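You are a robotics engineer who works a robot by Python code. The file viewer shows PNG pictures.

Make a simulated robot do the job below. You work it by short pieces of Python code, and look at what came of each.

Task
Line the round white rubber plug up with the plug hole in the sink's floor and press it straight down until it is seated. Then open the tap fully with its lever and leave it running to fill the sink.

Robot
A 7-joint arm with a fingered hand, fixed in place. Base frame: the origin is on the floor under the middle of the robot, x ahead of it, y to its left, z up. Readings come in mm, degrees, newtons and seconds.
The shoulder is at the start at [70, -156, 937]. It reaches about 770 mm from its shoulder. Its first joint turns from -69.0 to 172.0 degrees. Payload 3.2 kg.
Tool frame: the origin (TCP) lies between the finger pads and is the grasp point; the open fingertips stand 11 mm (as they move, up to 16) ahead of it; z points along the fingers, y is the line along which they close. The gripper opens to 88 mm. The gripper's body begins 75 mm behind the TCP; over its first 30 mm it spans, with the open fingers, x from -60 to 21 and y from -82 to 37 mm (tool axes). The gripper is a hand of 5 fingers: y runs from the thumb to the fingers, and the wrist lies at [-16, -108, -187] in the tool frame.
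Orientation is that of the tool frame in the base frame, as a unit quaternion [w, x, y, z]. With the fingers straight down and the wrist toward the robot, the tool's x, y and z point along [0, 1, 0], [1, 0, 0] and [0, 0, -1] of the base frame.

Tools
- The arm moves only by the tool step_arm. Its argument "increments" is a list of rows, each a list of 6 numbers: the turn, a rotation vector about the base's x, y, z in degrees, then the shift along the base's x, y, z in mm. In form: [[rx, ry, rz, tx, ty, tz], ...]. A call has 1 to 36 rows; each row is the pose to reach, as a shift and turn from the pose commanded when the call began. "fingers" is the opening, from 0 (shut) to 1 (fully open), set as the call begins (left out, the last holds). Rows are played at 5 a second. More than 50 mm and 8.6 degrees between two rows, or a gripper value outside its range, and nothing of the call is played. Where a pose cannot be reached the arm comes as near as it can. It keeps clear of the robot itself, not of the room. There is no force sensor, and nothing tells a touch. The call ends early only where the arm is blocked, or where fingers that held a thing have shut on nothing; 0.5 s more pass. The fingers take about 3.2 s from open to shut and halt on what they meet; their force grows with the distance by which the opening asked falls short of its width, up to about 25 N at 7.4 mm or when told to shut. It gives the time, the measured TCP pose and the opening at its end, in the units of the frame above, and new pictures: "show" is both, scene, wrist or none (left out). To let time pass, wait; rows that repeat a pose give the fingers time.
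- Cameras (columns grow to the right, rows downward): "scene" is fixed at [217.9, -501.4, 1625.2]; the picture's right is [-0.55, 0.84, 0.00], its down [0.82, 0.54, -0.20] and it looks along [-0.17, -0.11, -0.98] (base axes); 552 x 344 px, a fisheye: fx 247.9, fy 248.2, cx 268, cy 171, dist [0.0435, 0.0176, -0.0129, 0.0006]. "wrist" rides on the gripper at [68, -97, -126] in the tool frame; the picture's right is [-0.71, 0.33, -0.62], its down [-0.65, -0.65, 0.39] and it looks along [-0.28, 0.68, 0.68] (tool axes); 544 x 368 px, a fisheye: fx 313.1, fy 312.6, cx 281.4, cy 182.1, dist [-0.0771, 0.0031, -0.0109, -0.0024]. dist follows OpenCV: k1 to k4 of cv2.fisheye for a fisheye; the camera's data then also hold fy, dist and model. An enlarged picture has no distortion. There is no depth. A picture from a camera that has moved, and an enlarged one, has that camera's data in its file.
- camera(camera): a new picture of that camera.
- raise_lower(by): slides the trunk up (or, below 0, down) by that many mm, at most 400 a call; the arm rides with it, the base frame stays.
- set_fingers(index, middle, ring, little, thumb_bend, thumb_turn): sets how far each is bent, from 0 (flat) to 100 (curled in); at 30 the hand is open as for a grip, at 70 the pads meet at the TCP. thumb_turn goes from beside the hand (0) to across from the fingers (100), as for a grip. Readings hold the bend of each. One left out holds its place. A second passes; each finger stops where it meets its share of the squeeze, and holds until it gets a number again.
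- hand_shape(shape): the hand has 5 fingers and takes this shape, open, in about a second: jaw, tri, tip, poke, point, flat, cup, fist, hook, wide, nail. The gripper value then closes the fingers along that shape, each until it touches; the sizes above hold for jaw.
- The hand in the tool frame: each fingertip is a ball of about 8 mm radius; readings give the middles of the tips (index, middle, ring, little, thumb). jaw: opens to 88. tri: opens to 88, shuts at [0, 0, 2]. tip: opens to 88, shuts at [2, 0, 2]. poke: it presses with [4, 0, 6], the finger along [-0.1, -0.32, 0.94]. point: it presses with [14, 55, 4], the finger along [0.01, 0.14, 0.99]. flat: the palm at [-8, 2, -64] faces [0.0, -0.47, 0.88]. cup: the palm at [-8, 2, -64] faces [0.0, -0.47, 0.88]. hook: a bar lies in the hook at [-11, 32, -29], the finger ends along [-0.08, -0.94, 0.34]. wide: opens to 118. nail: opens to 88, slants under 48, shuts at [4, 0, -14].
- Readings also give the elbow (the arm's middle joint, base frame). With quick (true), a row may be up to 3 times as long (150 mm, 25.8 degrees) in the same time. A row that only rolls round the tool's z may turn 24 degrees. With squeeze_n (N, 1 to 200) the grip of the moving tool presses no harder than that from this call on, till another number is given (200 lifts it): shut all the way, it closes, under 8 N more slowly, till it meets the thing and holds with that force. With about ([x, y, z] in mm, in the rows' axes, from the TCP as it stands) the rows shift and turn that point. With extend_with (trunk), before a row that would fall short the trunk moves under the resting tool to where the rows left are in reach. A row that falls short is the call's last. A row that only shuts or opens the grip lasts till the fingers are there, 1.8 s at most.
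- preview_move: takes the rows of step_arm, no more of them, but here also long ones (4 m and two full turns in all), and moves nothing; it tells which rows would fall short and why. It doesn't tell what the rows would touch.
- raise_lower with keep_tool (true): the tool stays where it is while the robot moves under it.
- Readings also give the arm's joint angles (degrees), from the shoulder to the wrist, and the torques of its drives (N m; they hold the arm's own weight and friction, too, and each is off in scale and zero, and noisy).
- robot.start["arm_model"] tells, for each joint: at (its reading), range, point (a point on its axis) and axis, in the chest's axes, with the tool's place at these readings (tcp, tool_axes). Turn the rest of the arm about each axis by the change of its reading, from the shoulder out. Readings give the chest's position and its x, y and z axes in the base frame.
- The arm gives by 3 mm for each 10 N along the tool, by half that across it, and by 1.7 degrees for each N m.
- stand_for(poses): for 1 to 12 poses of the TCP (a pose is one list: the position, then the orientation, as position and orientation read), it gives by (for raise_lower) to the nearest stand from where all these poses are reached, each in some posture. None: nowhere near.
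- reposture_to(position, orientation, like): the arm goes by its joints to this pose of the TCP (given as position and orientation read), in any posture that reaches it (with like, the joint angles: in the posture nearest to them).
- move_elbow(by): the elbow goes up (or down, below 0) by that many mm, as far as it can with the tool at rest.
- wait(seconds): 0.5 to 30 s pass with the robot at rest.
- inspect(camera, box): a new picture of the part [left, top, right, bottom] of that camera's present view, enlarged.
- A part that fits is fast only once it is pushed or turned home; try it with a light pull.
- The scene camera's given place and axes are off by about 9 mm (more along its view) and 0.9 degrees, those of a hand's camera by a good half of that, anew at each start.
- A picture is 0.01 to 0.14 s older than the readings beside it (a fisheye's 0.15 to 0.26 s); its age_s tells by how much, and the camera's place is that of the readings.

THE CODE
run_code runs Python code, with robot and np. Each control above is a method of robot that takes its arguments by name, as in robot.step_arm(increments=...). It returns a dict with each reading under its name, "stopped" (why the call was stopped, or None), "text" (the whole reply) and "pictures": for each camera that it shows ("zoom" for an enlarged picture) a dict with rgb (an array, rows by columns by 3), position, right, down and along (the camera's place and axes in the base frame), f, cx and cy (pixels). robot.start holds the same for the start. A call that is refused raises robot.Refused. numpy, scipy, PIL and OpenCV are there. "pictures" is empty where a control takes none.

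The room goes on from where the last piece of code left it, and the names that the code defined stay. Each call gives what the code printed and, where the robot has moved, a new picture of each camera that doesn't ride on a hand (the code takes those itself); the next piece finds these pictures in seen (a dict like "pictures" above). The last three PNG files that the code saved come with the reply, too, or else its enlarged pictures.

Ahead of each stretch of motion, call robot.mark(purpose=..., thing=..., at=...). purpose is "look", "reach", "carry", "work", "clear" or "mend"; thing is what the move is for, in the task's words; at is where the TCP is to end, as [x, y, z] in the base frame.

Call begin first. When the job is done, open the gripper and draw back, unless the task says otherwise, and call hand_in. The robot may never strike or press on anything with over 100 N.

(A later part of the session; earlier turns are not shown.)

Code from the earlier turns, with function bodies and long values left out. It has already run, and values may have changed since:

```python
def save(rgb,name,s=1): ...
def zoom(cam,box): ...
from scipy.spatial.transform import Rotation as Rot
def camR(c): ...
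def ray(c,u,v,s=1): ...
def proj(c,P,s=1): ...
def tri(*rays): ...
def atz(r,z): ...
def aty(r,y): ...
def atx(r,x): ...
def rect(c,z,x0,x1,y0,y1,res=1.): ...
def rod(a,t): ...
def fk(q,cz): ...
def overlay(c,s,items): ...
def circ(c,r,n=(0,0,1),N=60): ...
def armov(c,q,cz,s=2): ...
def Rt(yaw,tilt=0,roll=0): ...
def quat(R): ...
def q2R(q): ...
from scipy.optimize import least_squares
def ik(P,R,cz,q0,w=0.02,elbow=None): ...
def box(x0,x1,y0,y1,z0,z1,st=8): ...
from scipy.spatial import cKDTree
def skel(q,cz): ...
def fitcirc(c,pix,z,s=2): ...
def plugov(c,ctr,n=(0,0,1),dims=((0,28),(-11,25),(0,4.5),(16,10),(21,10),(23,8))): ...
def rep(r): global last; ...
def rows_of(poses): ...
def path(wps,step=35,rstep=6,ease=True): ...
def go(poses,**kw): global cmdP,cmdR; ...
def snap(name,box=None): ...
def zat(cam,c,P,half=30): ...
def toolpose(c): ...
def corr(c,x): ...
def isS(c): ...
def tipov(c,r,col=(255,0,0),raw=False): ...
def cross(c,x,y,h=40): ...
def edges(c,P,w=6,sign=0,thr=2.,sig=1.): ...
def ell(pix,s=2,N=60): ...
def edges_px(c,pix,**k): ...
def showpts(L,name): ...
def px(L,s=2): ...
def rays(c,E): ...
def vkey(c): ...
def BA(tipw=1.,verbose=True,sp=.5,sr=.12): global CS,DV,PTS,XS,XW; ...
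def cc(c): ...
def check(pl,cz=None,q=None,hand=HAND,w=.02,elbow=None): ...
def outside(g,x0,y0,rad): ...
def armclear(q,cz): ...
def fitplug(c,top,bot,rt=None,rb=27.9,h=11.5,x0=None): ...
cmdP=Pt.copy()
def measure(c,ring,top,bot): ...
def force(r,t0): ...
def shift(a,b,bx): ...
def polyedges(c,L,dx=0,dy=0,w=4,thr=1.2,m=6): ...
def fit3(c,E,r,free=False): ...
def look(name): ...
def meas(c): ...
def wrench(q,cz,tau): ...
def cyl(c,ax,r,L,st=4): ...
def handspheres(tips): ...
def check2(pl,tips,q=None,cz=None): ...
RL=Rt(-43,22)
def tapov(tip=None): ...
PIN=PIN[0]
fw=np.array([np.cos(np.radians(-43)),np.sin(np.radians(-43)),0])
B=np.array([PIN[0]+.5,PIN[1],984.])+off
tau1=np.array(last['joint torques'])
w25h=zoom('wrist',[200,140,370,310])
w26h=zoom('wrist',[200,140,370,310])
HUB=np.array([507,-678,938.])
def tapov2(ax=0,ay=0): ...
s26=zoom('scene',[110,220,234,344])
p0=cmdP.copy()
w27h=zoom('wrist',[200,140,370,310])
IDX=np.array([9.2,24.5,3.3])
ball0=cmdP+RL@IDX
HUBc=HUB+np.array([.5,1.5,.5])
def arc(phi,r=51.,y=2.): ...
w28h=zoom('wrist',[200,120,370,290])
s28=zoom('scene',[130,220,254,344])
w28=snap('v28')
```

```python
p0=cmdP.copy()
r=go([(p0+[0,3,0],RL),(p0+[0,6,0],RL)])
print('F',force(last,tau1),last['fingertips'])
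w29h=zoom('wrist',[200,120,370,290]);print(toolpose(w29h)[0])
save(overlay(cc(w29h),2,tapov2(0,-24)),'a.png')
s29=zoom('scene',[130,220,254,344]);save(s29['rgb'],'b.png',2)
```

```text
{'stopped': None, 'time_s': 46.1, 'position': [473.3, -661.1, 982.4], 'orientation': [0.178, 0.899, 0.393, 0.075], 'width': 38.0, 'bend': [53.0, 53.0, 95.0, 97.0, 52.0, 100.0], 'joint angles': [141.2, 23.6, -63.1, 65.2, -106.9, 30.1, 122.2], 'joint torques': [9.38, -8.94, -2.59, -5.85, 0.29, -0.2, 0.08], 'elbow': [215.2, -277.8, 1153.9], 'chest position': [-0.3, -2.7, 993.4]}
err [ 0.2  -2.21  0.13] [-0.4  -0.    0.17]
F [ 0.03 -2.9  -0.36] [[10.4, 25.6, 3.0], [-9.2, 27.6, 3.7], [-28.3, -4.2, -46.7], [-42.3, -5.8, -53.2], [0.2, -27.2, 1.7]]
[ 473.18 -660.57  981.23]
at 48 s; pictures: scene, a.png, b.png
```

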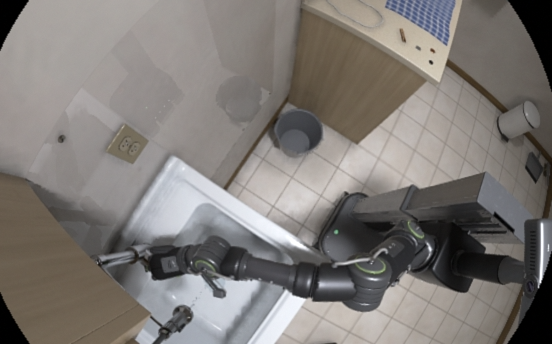

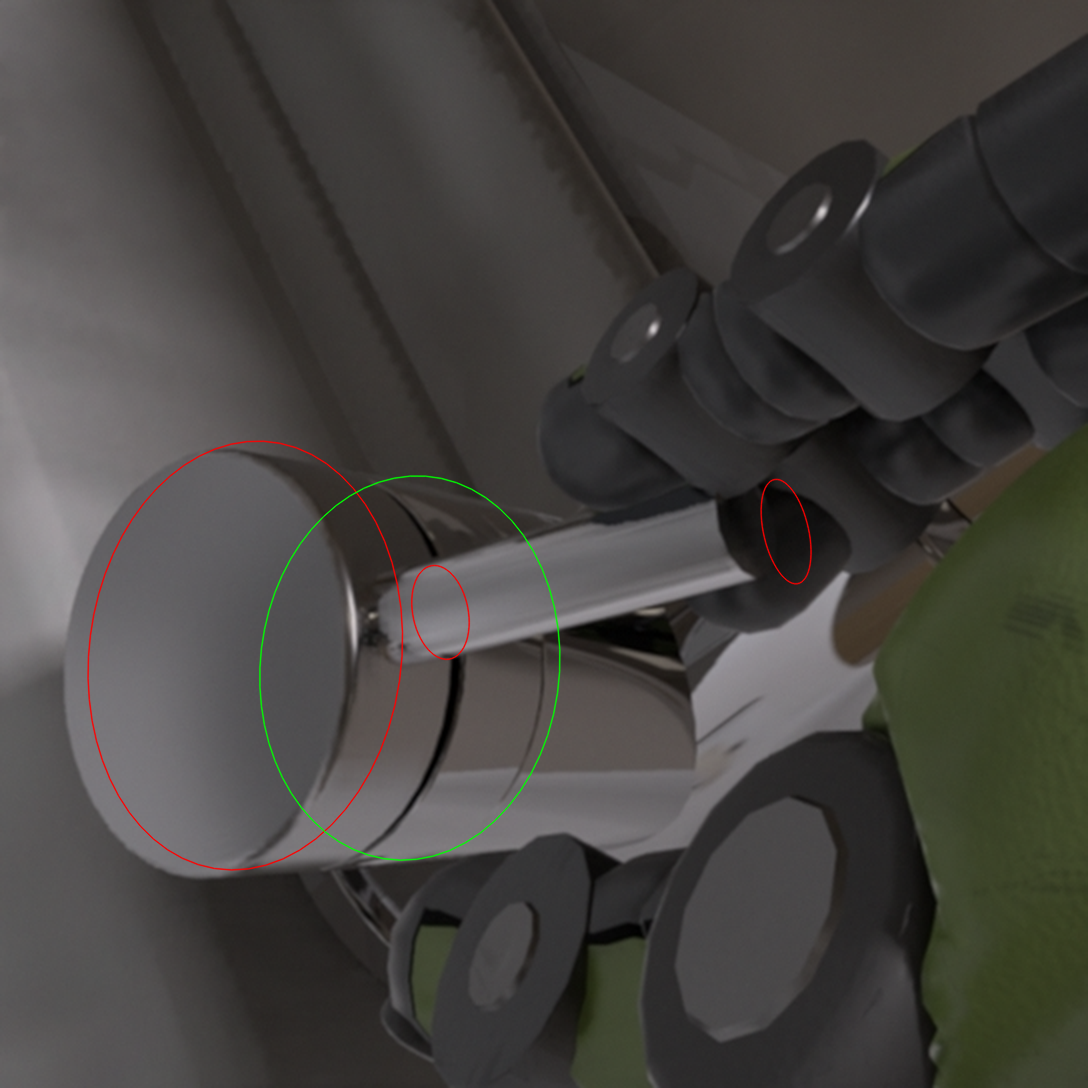

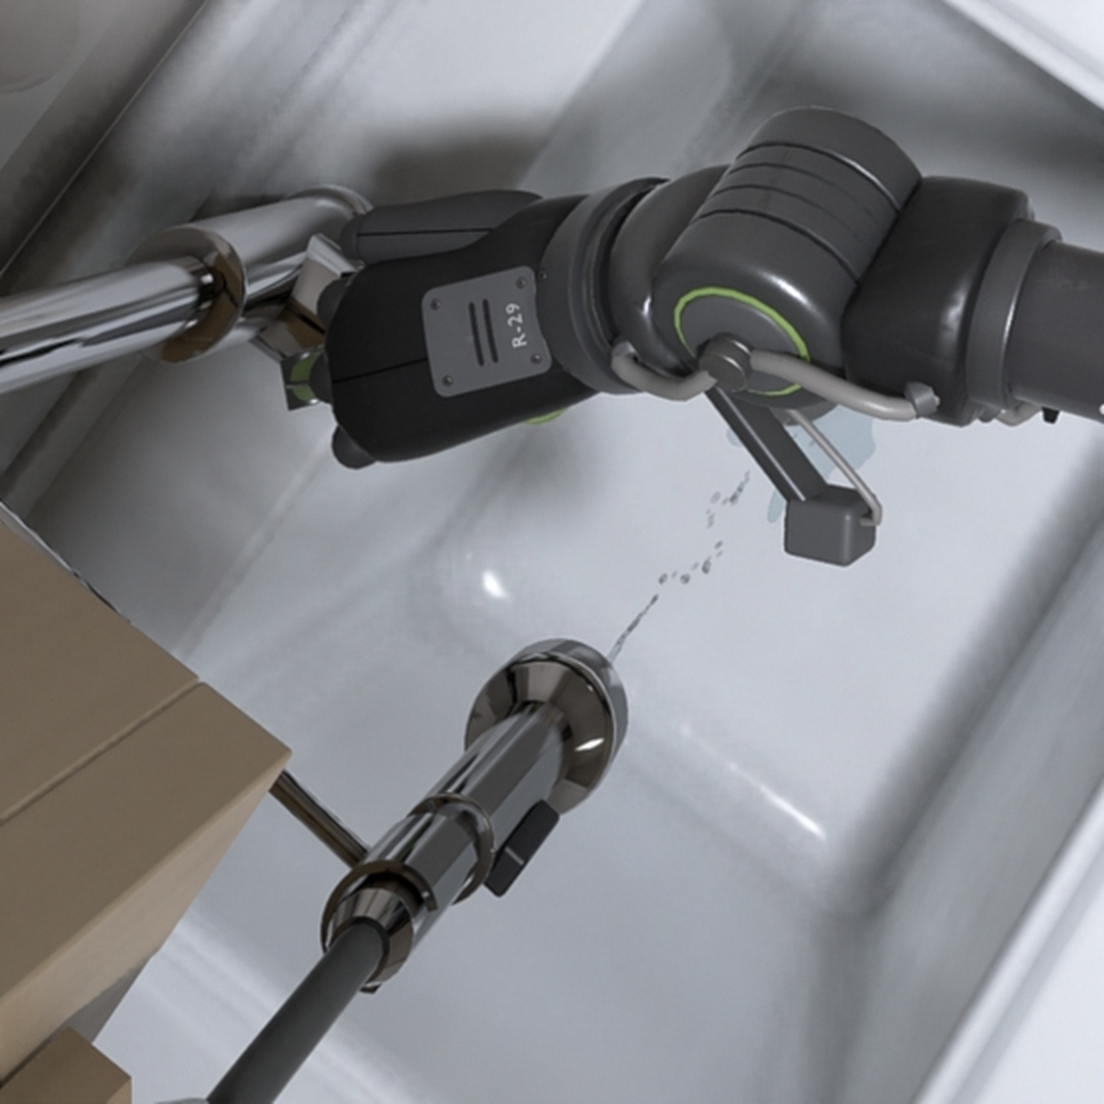

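```python
p0=cmdP.copy();dT=RL@np.array([.5,16,4.])
G0=p0+dT
def gp(th,al,r=50.):
    th,al=np.radians([th,al]);rho=r*np.cos(al)-8*np.sin(al)
    return np.array([-rho*np.sin(th),8*np.cos(al)+r*np.sin(al),rho*np.cos(th)])
def LP(th,al): return G0+gp(th,al)-gp(25,4)
robot.mark(purpose='mend',thing="tap's lever",at=[float(x) for x in LP(0,14)])
r=go([(p0+dT*u,RL) for u in (.35,.6,.8,.92,1,1)],fingers=0.0,squeeze_n=8)
print('F',force(last,tau1),last['fingertips'])
w30h=zoom('wrist',[200,120,370,290])
save(overlay(cc(w30h),2,tapov2(4,-25)),'a.png')
```

```text
{'stopped': None, 'time_s': 49.7, 'position': [485.2, -671.7, 983.5], 'orientation': [0.177, 0.899, 0.394, 0.074], 'width': 13.6, 'bend': [54.0, 54.0, 95.0, 97.0, 77.0, 100.0], 'joint angles': [136.7, 26.3, -64.1, 57.5, -108.2, 32.5, 127.8], 'joint torques': [10.54, -8.84, -3.07, -6.09, 0.57, -0.99, 0.01], 'elbow': [224.4, -287.4, 1139.1], 'chest position': [-0.5, -2.3, 993.3]}
err [-0.19 -2.03 -1.05] [-0.35  0.17  0.26]
F [-1.78  1.27 -0.8 ] [[9.1, 24.6, 3.2], [-9.0, 24.8, 2.6], [-28.3, -4.2, -46.7], [-42.3, -5.8, -53.2], [0.2, -8.5, 3.2]]
at 50 s; pictures: scene, a.png
```

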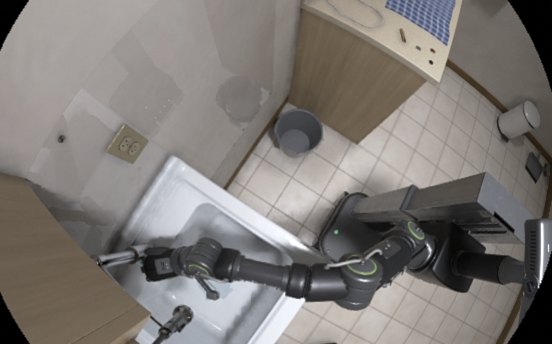

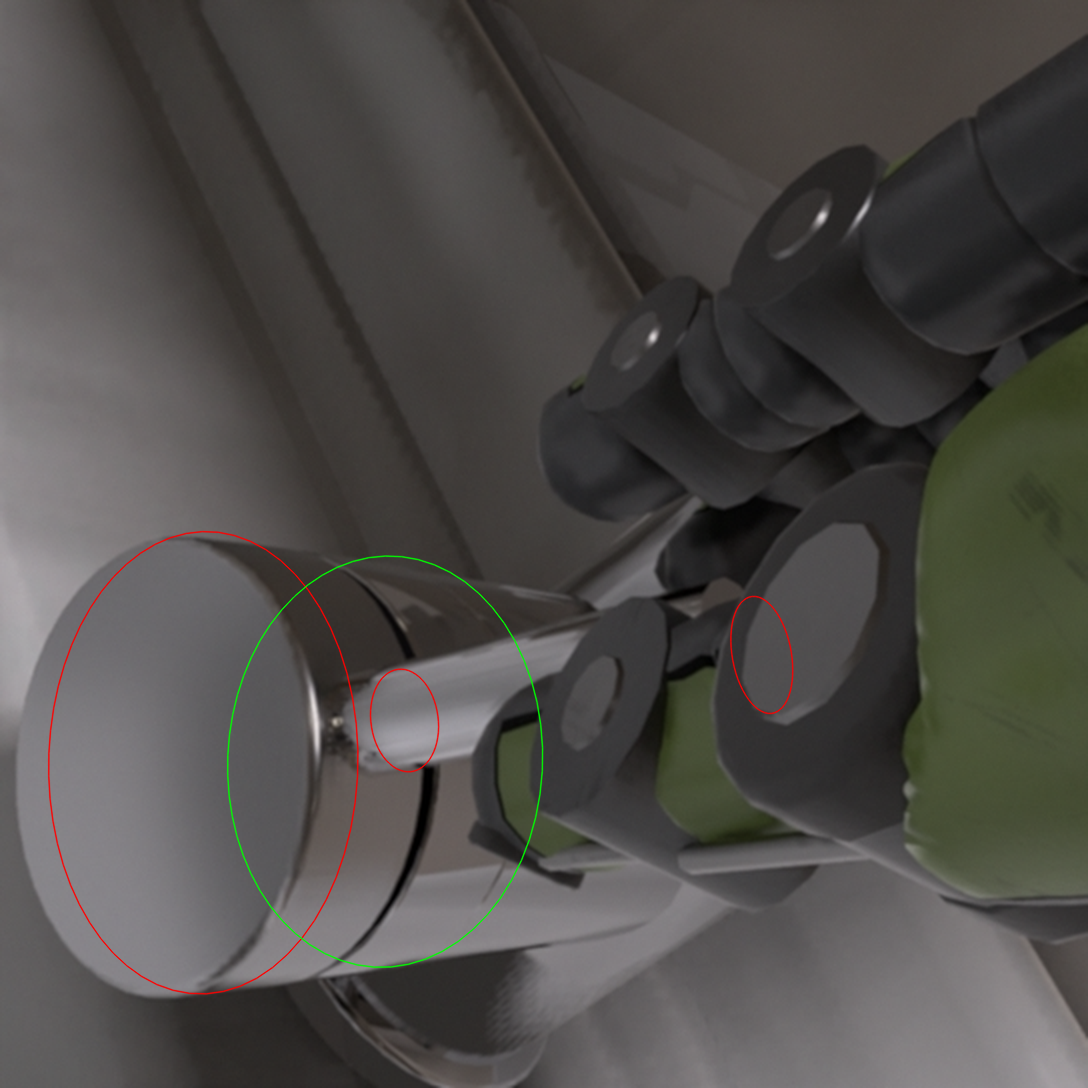

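```python
r=robot.wait(seconds=0.5);rep(r)
print('F',force(last,tau1),last['fingertips'])
w31h=zoom('wrist',[200,120,370,290])
save(overlay(cc(w31h),2,tapov2(4,-25)+tipov(w31h,last,(0,255,255))),'a.png');save(w31h['rgb'],'b.png',2)
```

```text
{'stopped': None, 'time_s': 50.9, 'position': [485.4, -670.1, 984.8], 'orientation': [0.177, 0.899, 0.394, 0.074], 'width': 4.2, 'bend': [62.0, 62.0, 100.0, 100.0, 80.0, 100.0], 'joint angles': [136.7, 26.3, -64.1, 57.5, -108.2, 32.5, 127.8], 'joint torques': [10.11, -8.19, -3.4, -6.73, 0.57, -0.98, 0.07], 'elbow': [224.4, -287.4, 1139.1], 'chest position': [-0.2, -2.5, 993.3]}
F [-1.8   1.33 -1.29] [[9.8, 17.8, 2.5], [-8.6, 16.8, 3.2], [-28.4, -4.3, -53.5], [-42.2, -5.8, -59.6], [0.7, -0.2, -0.4]]
at 51 s; pictures: scene, a.png, b.png
```

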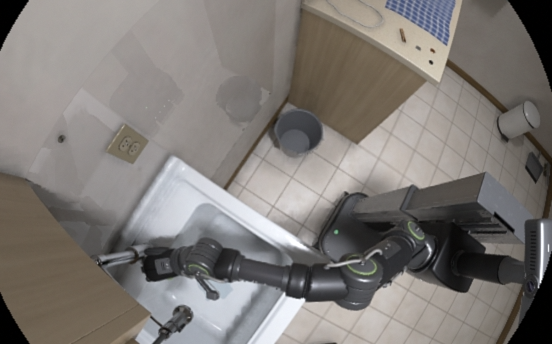

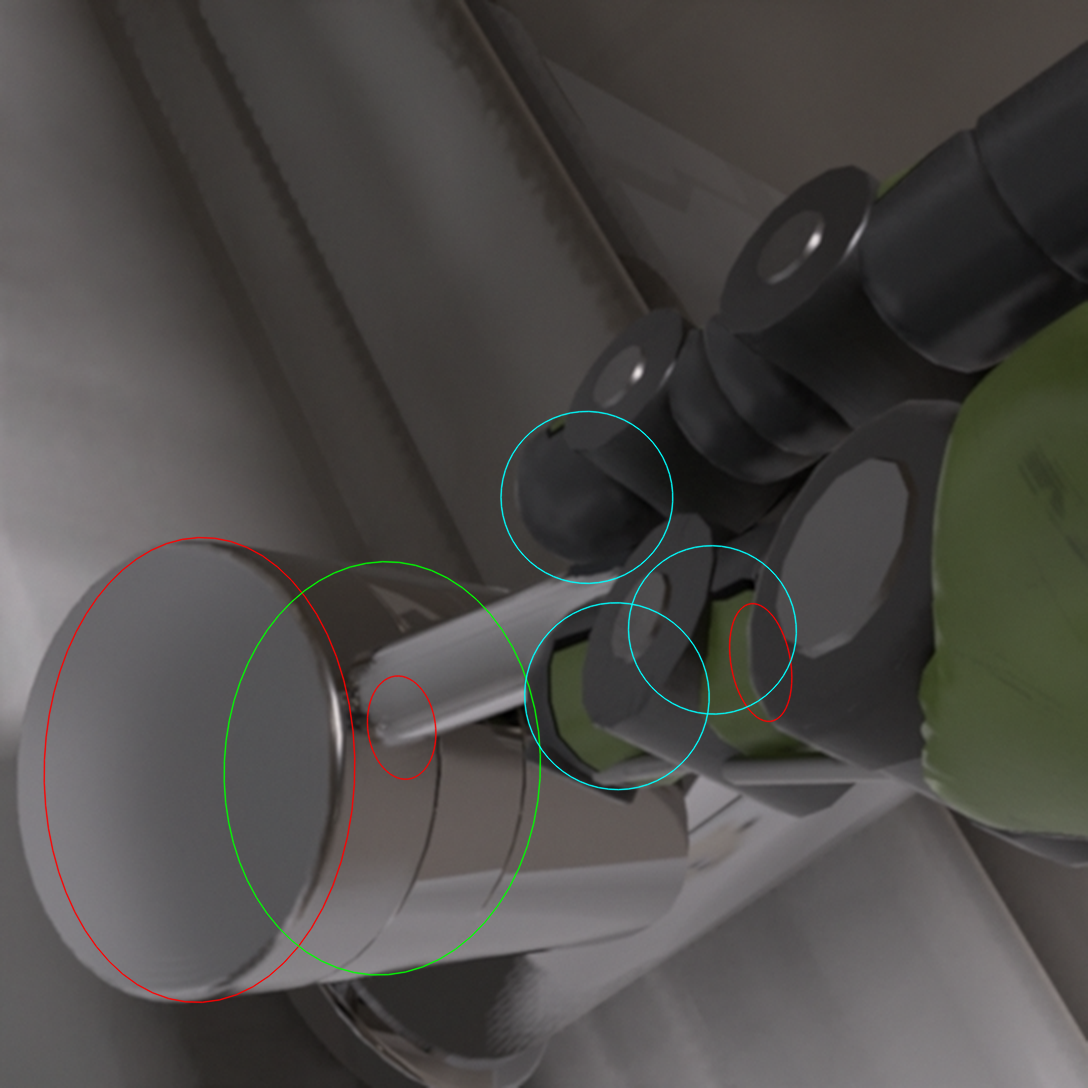

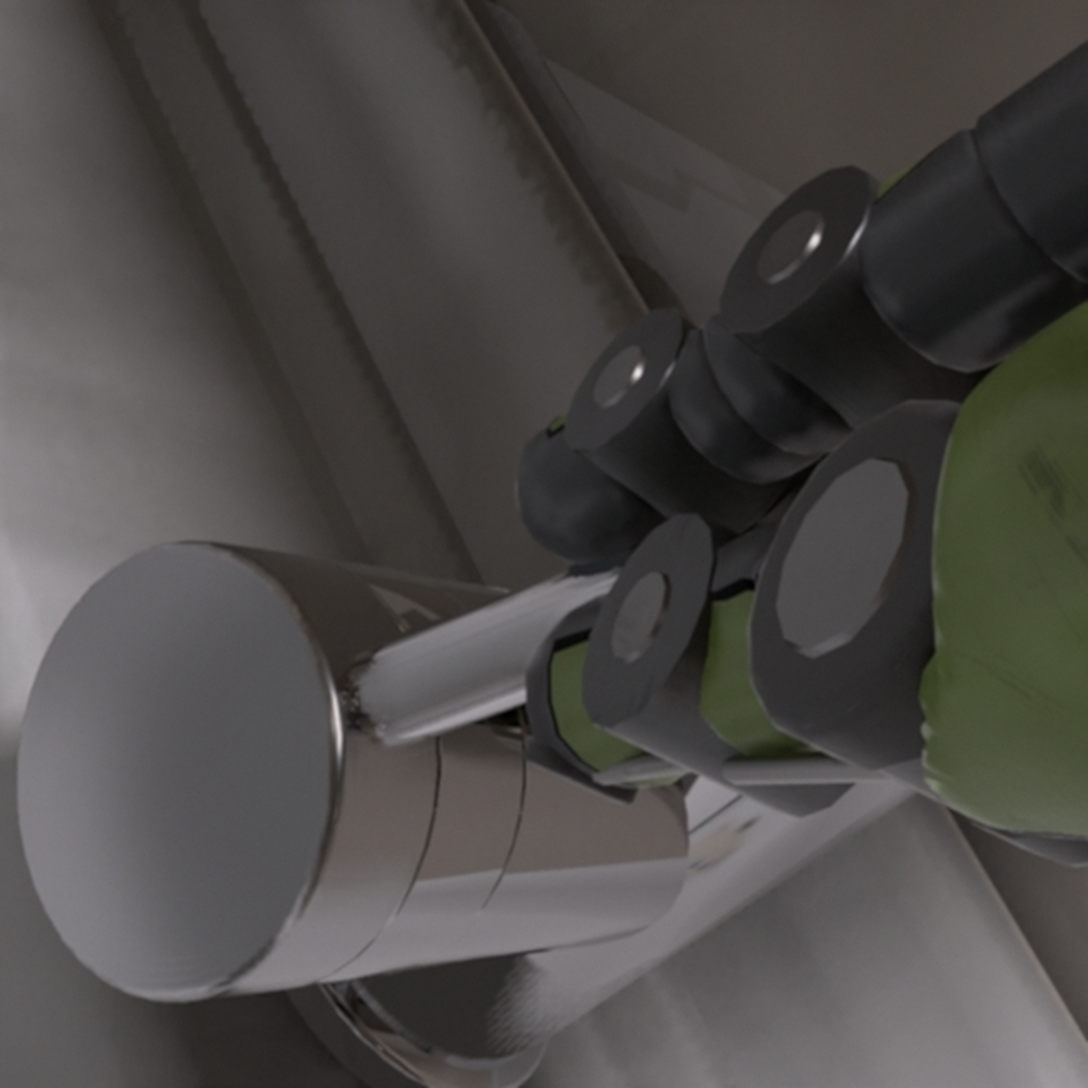

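```python
G0=cmdP.copy()
def LP(th,al): return G0+gp(th,al)-gp(16,0)
robot.mark(purpose='work',thing="tap's lever",at=[float(x) for x in LP(0,25)])
r=go([(LP(th,al),RL) for th,al in ((13,3),(9,7),(5,11),(2,15),(0,18),(0,20))])
print('F',force(last,tau1),last['fingertips'])
w32h=zoom('wrist',[200,120,370,290])
s32=zoom('scene',[130,220,254,344])
save(overlay(cc(w32h),2,tapov2(20,0)),'a.png');save(s32['rgb'],'b.png',2)
```

```text
{'stopped': None, 'time_s': 52.4, 'position': [497.3, -655.2, 983.5], 'orientation': [0.179, 0.899, 0.393, 0.074], 'width': 11.4, 'bend': [63.0, 62.0, 100.0, 100.0, 78.0, 100.0], 'joint angles': [136.0, 22.9, -63.2, 60.6, -107.2, 30.5, 128.3], 'joint torques': [9.84, -9.18, -1.07, -5.73, 0.74, 0.12, 0.17], 'elbow': [230.8, -272.1, 1139.9], 'chest position': [1.0, -1.5, 992.9]}
err [-1.87 -2.15  2.76] [-0.55  0.06  0.14]
F [-3.7  -2.9   1.41] [[8.8, 16.8, 2.0], [-9.6, 17.0, 3.2], [-28.1, -2.9, -55.1], [-41.3, -5.5, -59.9], [-0.4, 1.9, -0.8]]
at 52 s; pictures: scene, a.png, b.png
```

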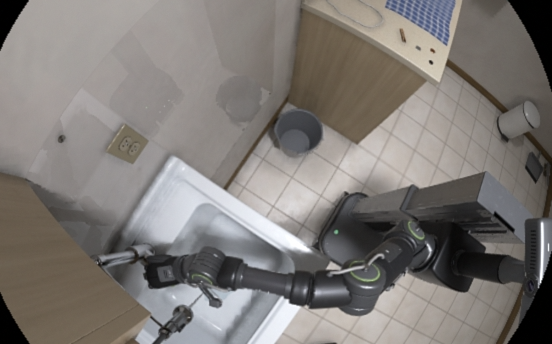

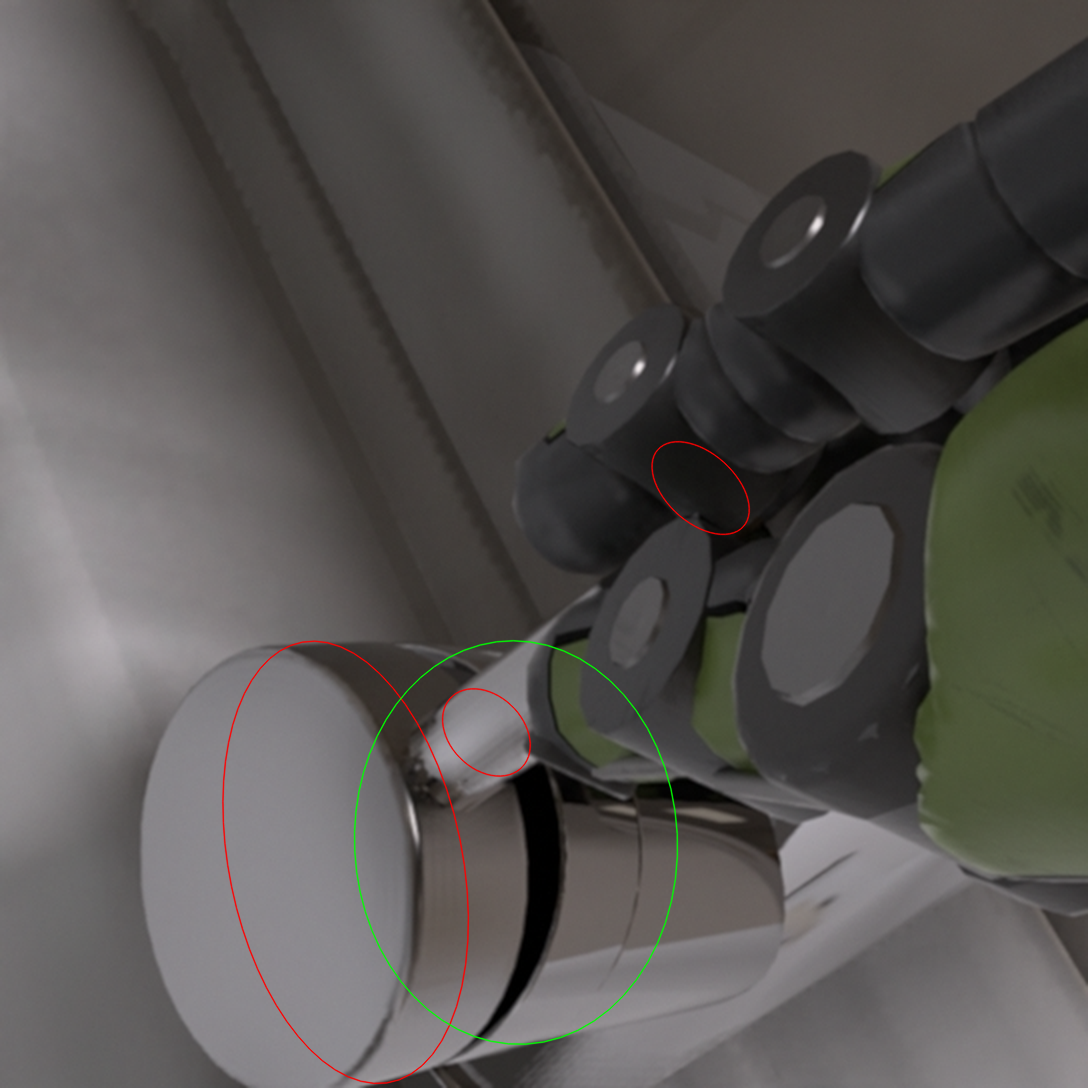

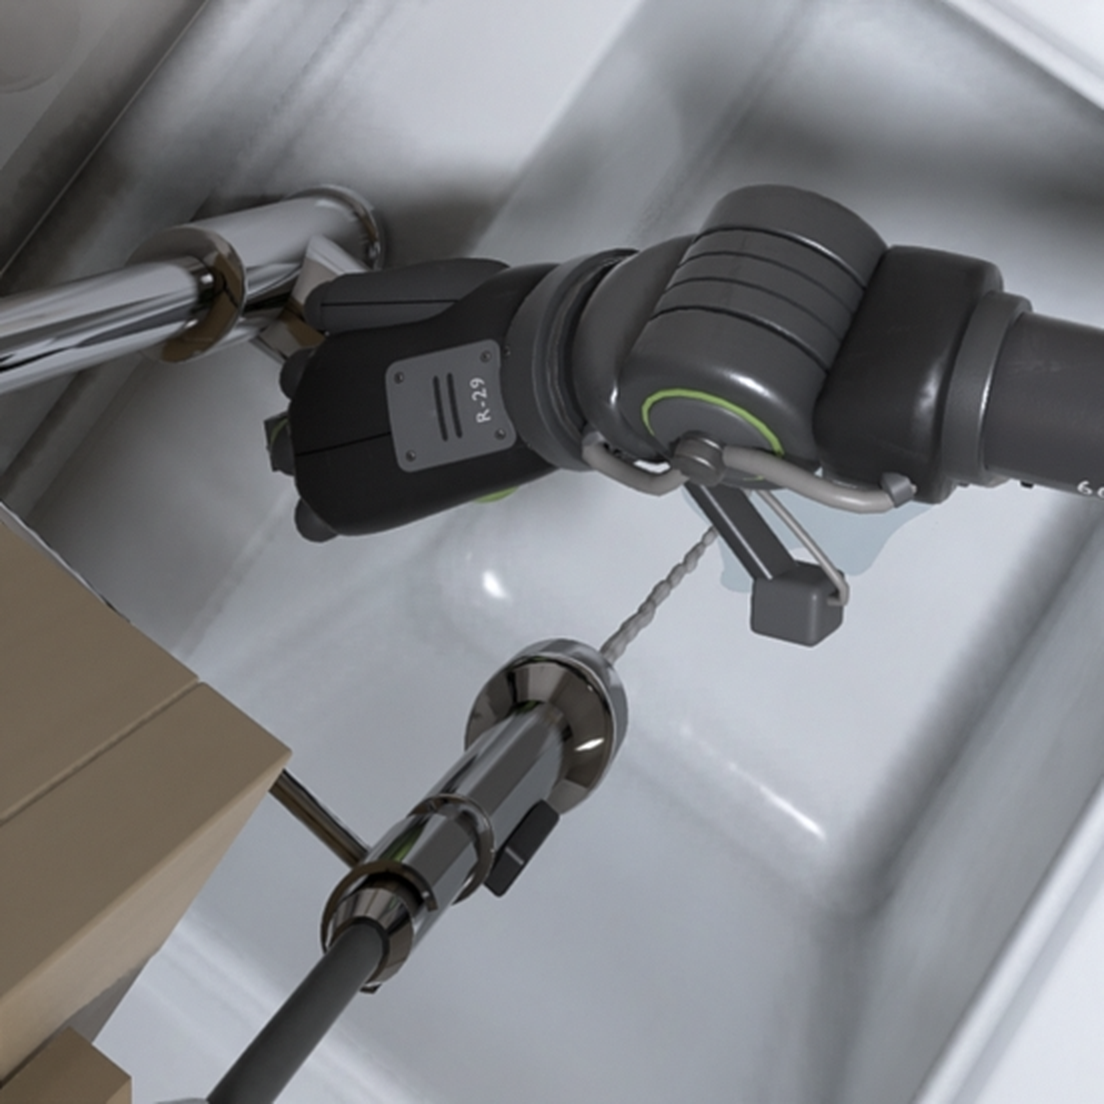

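```python
CAP0=PTS['cap'].copy();AXP=np.array([CAP0[0],CAP0[1]-16,CAP0[2]])
def lev(P,th,al,py=0):
    pv=AXP+[0,py,0];R1=Rot.from_euler('x',-al,degrees=True).as_matrix();R2=Rot.from_euler('y',-th,degrees=True).as_matrix()
    return (np.array(P)-pv)@(R2@R1).T+pv
def dcurve(c,P,E):
    uv=proj(c,P,2);return cKDTree(uv).query(np.array(E,float))[0]
def fitlever(c,cap,pinL,seam1,seam2,capback=(),x0=(5,10),py=None,tip=None):
    c2=corr(c,XW)
    def f(x):
        o=x[:3];p=x[5] if py is None else py;L=lambda P:lev(P,x[3],x[4],p)+o
        r=[dcurve(c2,L(circ(CAP0,22.4,(0,1,0),1500)),cap),dcurve(c2,circ(CAP0-[0,16,0],22.9,(0,1,0),1500)+o,seam1),dcurve(c2,circ(CAP0-[0,30.5,0],22.9,(0,1,0),1500)+o,seam2),o/2,[x[5]/10]]
        if len(capback): r.append(dcurve(c2,L(circ(CAP0-[0,15.7,0],22.9,(0,1,0),1500)),capback))
        a,b=L([CAP0+[0,-8,20],CAP0+[0,-8,63]]);u=(b-a)/np.linalg.norm(b-a)
        for e in pinL:
            oo,d=ray(c2,*e,2);n=np.cross(u,d);n/=np.linalg.norm(n);r.append([10*(abs((a-oo)@n)-4.8)])
        if tip is not None: r.append(proj(c2,b,2)[0]-tip)
        return np.concatenate(r)
    s=least_squares(f,[0,2,0,*x0,0],diff_step=None,loss='soft_l1',f_scale=2);x=s.x;o=x[:3];L=lambda P:lev(P,x[3],x[4],x[5] if py is None else py)+o
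    print('off',o,'theta,alpha,py',x[3:],'rms',s.fun.std().round(2))
    if not isS(c):
        Pt,Rr=toolpose(c);print('pin in tool',(L([CAP0+[0,-8,r] for r in (40,50,63)])-Pt)@Rr)
    return overlay(c2,2,[(L(circ(CAP0,22.4,(0,1,0))),(255,0,0)),(L(circ(CAP0+[0,-8,63],5)),(255,0,0)),(L([CAP0+[0,-8,22],CAP0+[0,-8,63]]),(255,0,0)),(circ(CAP0-[0,16,0],22.9,(0,1,0))+o,(0,255,0)),(circ(CAP0-[0,30.5,0],22.9,(0,1,0))+o,(0,255,0))])
a=fitlever(w31h,[(190,543),(100,585),(40,680),(19,790),(45,910),(100,980),(165,1000),(290,910),(330,760),(315,660),(265,580)],[(380,650),(470,610),(560,574),(410,738),(520,704)],[(438,740),(435,810),(420,870),(398,912),(355,960)],[(525,750),(520,820),(503,875),(486,905)],x0=(15,0),py=0)
b=fitlever(w32h,[(280,646),(210,680),(160,760),(141,870),(160,980),(205,1060),(370,1020),(408,900),(395,790),(345,695)],[(440,718),(520,652),(595,590),(490,790),(530,762)],[(553,775),(565,850),(555,920),(530,980),(490,1030)],[(638,810),(640,880),(628,940),(610,985)],[(517,790),(527,880),(512,970),(480,1030)])
save(a,'a.png');save(b,'b.png')
w33h=zoom('wrist',[200,140,370,310]);save(w33h['rgb'],'c.png',2)
```

```text
off [ 0.66  1.56 -1.87] theta,alpha,py [14.99  1.37  0.  ] rms 1.95
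pin in tool [[ 4.77  7.16 12.6 ]
 [ 3.15  8.88  2.88]
 [ 1.05 11.11 -9.75]]
off [ 0.8   6.99 -1.36] theta,alpha,py [ 4.69 11.19 -9.59] rms 4.25
pin in tool [[-0.73  7.11 12.56]
 [ 0.09  9.03  2.79]
 [ 1.15 11.53 -9.93]]
at 52 s; pictures: a.png, b.png, c.png
```

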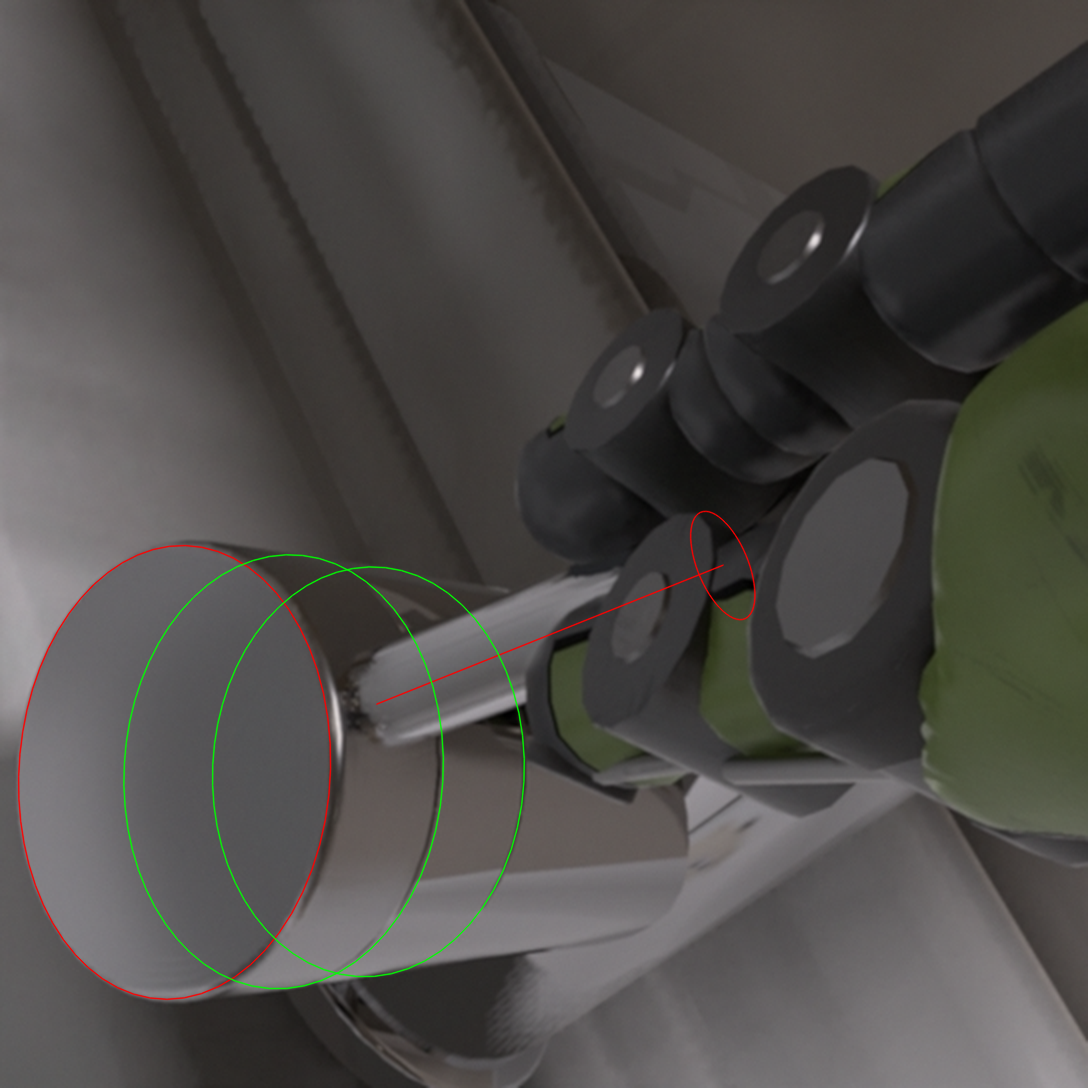

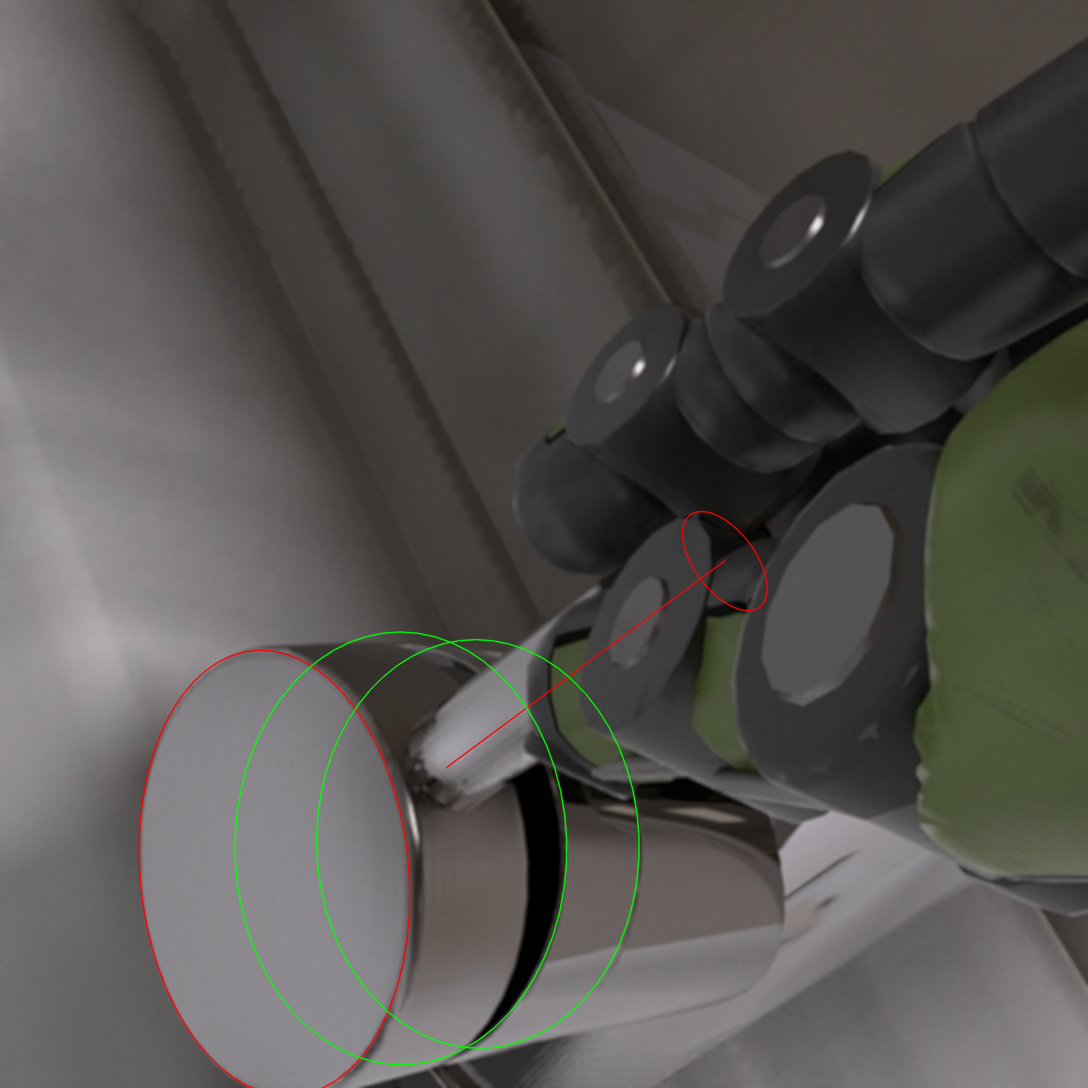

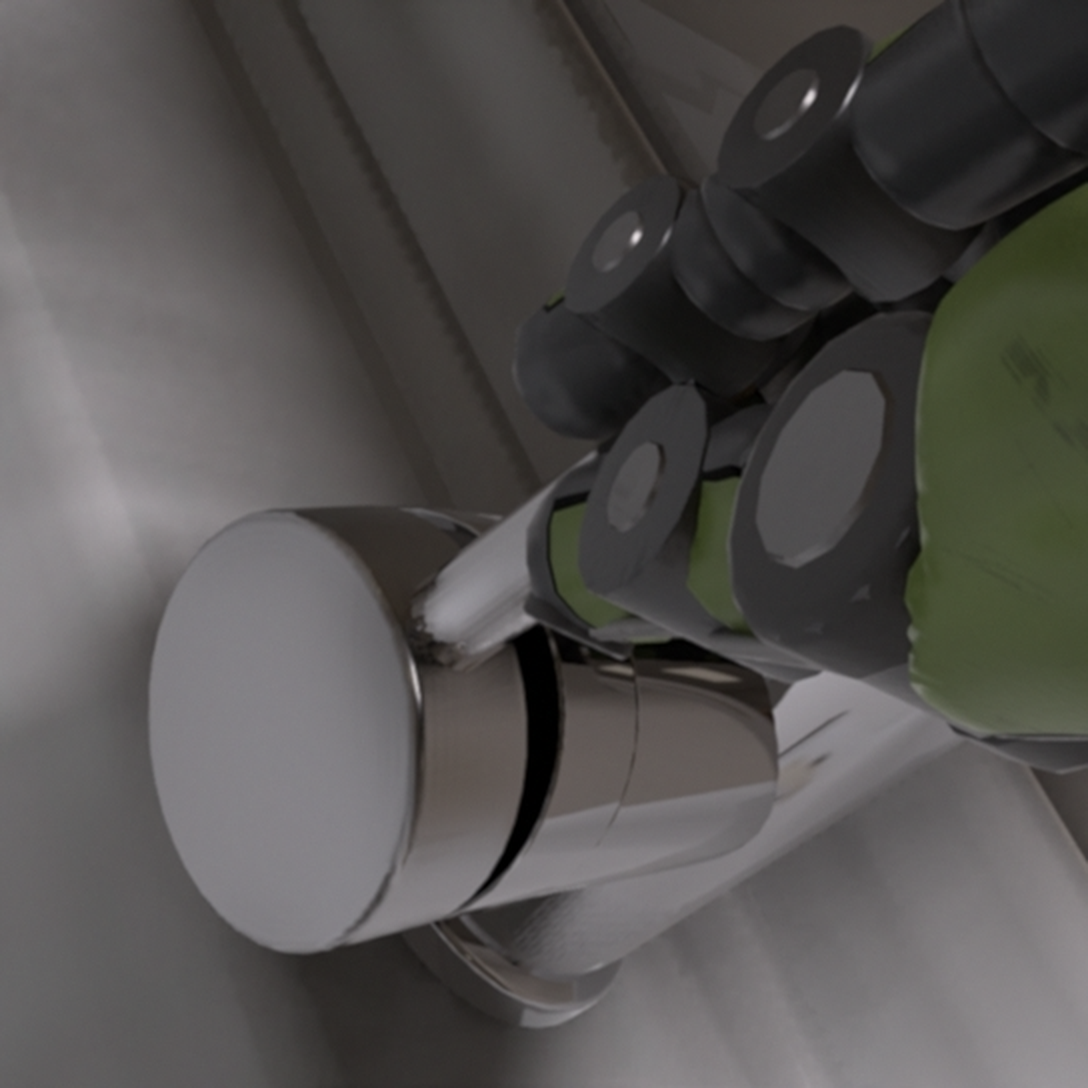

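```python
G1=cmdP+np.array([0,0,1.])
def tipP(th,al): return lev(CAP0+[0,-8,61],th,al,-3)
def LP(th,al): return G1+tipP(th,al)-tipP(4.7,11.2)
r=go([(LP(th,al),RL) for th,al in ((3.5,14),(2.5,17),(2,20),(1.5,22))])
print('F',force(last,tau1),last['fingertips'])
w34h=zoom('wrist',[205,150,375,320])
s34=zoom('scene',[130,220,254,344])
save(w34h['rgb'],'a.png',2);save(s34['rgb'],'b.png',2)
```

```text
{'stopped': None, 'time_s': 53.7, 'position': [501.1, -645.9, 978.8], 'orientation': [0.18, 0.899, 0.392, 0.074], 'width': 11.5, 'bend': [63.0, 63.0, 100.0, 100.0, 78.0, 100.0], 'joint angles': [136.8, 20.9, -62.1, 64.0, -106.0, 28.7, 126.4], 'joint torques': [8.45, -8.41, -0.96, -5.53, 0.55, 0.21, 0.22], 'elbow': [230.3, -267.1, 1149.0], 'chest position': [1.0, -1.2, 992.9]}
err [-1.43 -3.26  2.15] [-0.64 -0.01  0.03]
F [-4.55 -1.98  3.1 ] [[10.6, 16.0, 2.3], [-9.6, 17.0, 3.2], [-28.1, -2.9, -55.1], [-41.3, -5.5, -59.9], [1.0, 0.2, 0.0]]
at 55 s; pictures: scene, a.png, b.png
```

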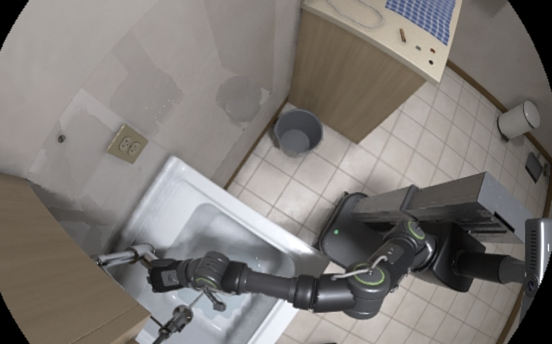

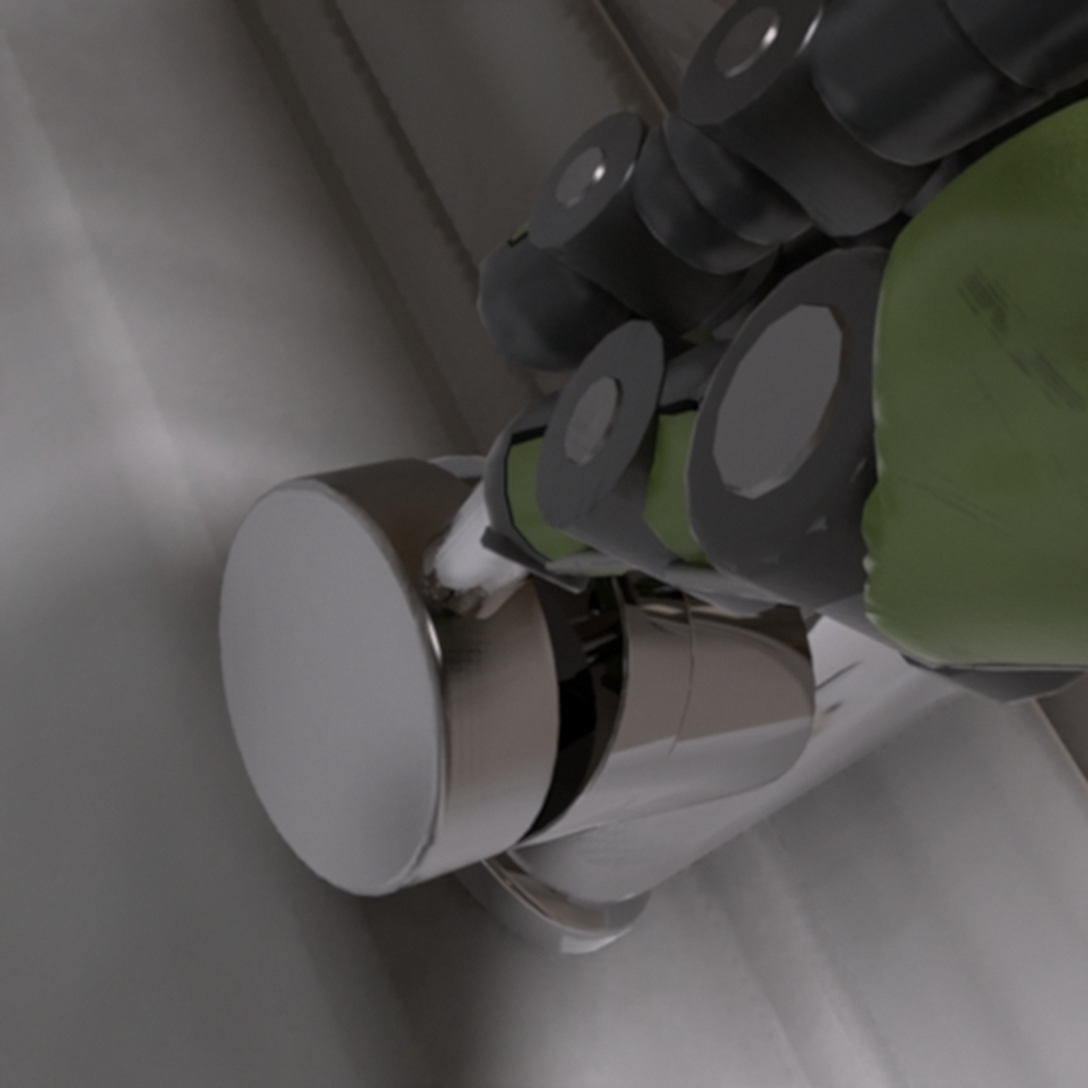

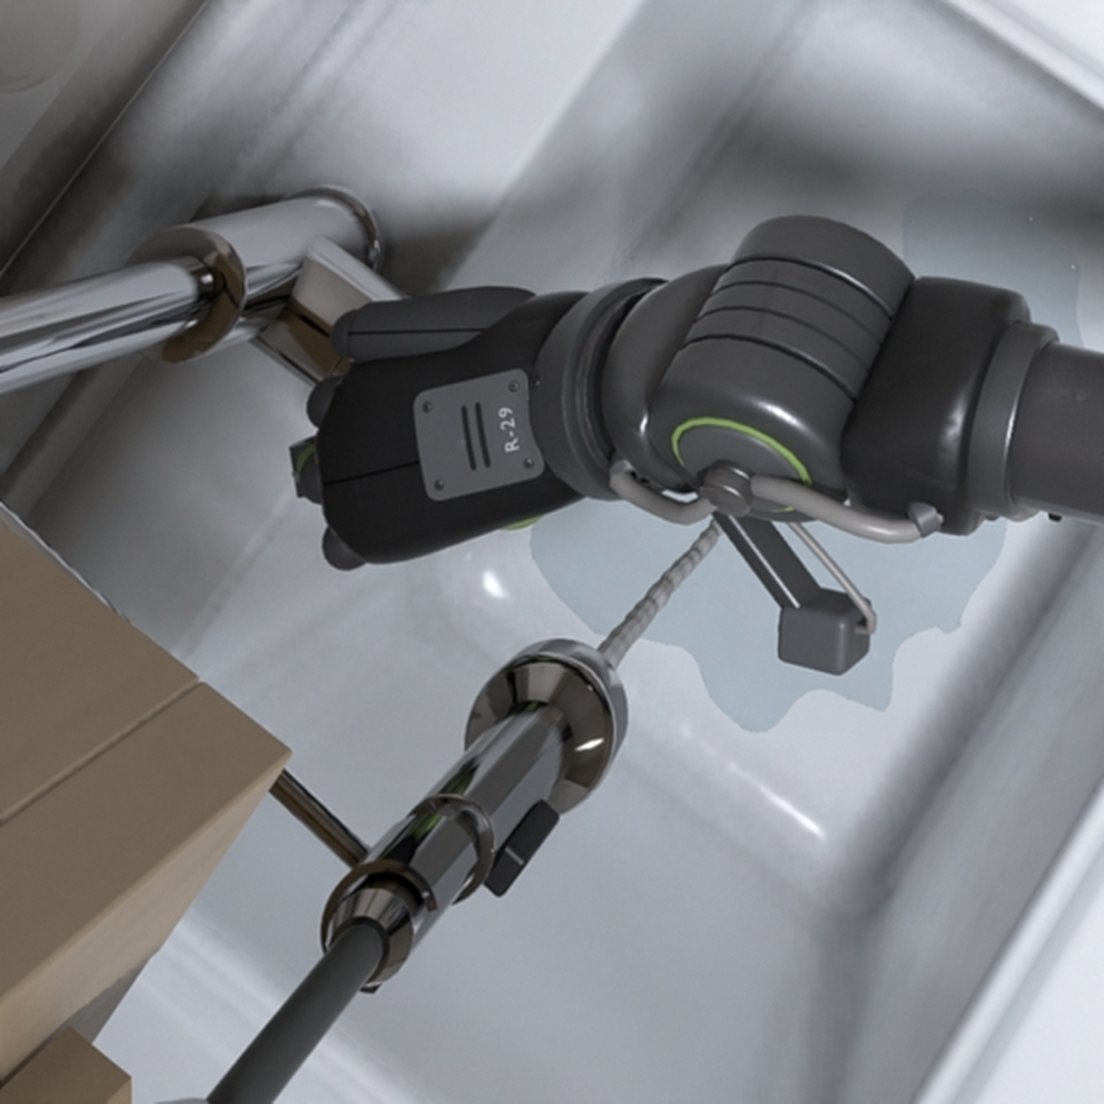

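```python
r=go([(LP(th,al),RL) for th,al in ((1.5,25),(1.5,28))])
print('F',force(last,tau1),last['fingertips'])
w35h=zoom('wrist',[205,150,375,320])
save(w35h['rgb'],'a.png',2)
b=fitlever(w34h,[(300,479),(255,505),(228,570),(220,650),(245,770),(295,850),(365,893),(420,850),(437,740),(420,630),(375,535)],[(450,530),(478,487),(495,605),(523,580)],[(618,585),(627,660),(613,740),(580,800),(530,838)],[(690,620),(690,690),(672,752)],[(540,600),(558,700),(550,780),(522,840)],x0=(2,21));save(b,'b.png')
```

```text
{'stopped': None, 'time_s': 55.6, 'position': [501.4, -638.5, 976.0], 'orientation': [0.18, 0.899, 0.392, 0.074], 'width': 4.4, 'bend': [63.0, 63.0, 100.0, 100.0, 79.0, 100.0], 'joint angles': [137.6, 19.8, -61.3, 66.3, -105.1, 27.6, 124.8], 'joint torques': [9.32, -7.86, -1.41, -4.87, 0.45, 0.18, 0.08], 'elbow': [233.0, -263.5, 1151.7], 'chest position': [0.8, -0.7, 993.5]}
err [-1.23 -1.16  3.09] [-0.64 -0.01  0.03]
F [-1.92 -2.91  2.54] [[8.9, 17.8, 2.1], [-9.6, 17.0, 3.2], [-28.1, -2.9, -55.1], [-41.3, -5.5, -59.9], [-0.2, -1.2, -0.1]]
off [0.14 8.8  2.48] theta,alpha,py [ 0.72 22.77 -9.05] rms 2.54
pin in tool [[ -3.17   6.98  12.04]
 [ -0.48   7.97   2.46]
 [  3.     9.25 -10.  ]]
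at 56 s; pictures: scene, a.png, b.png
```

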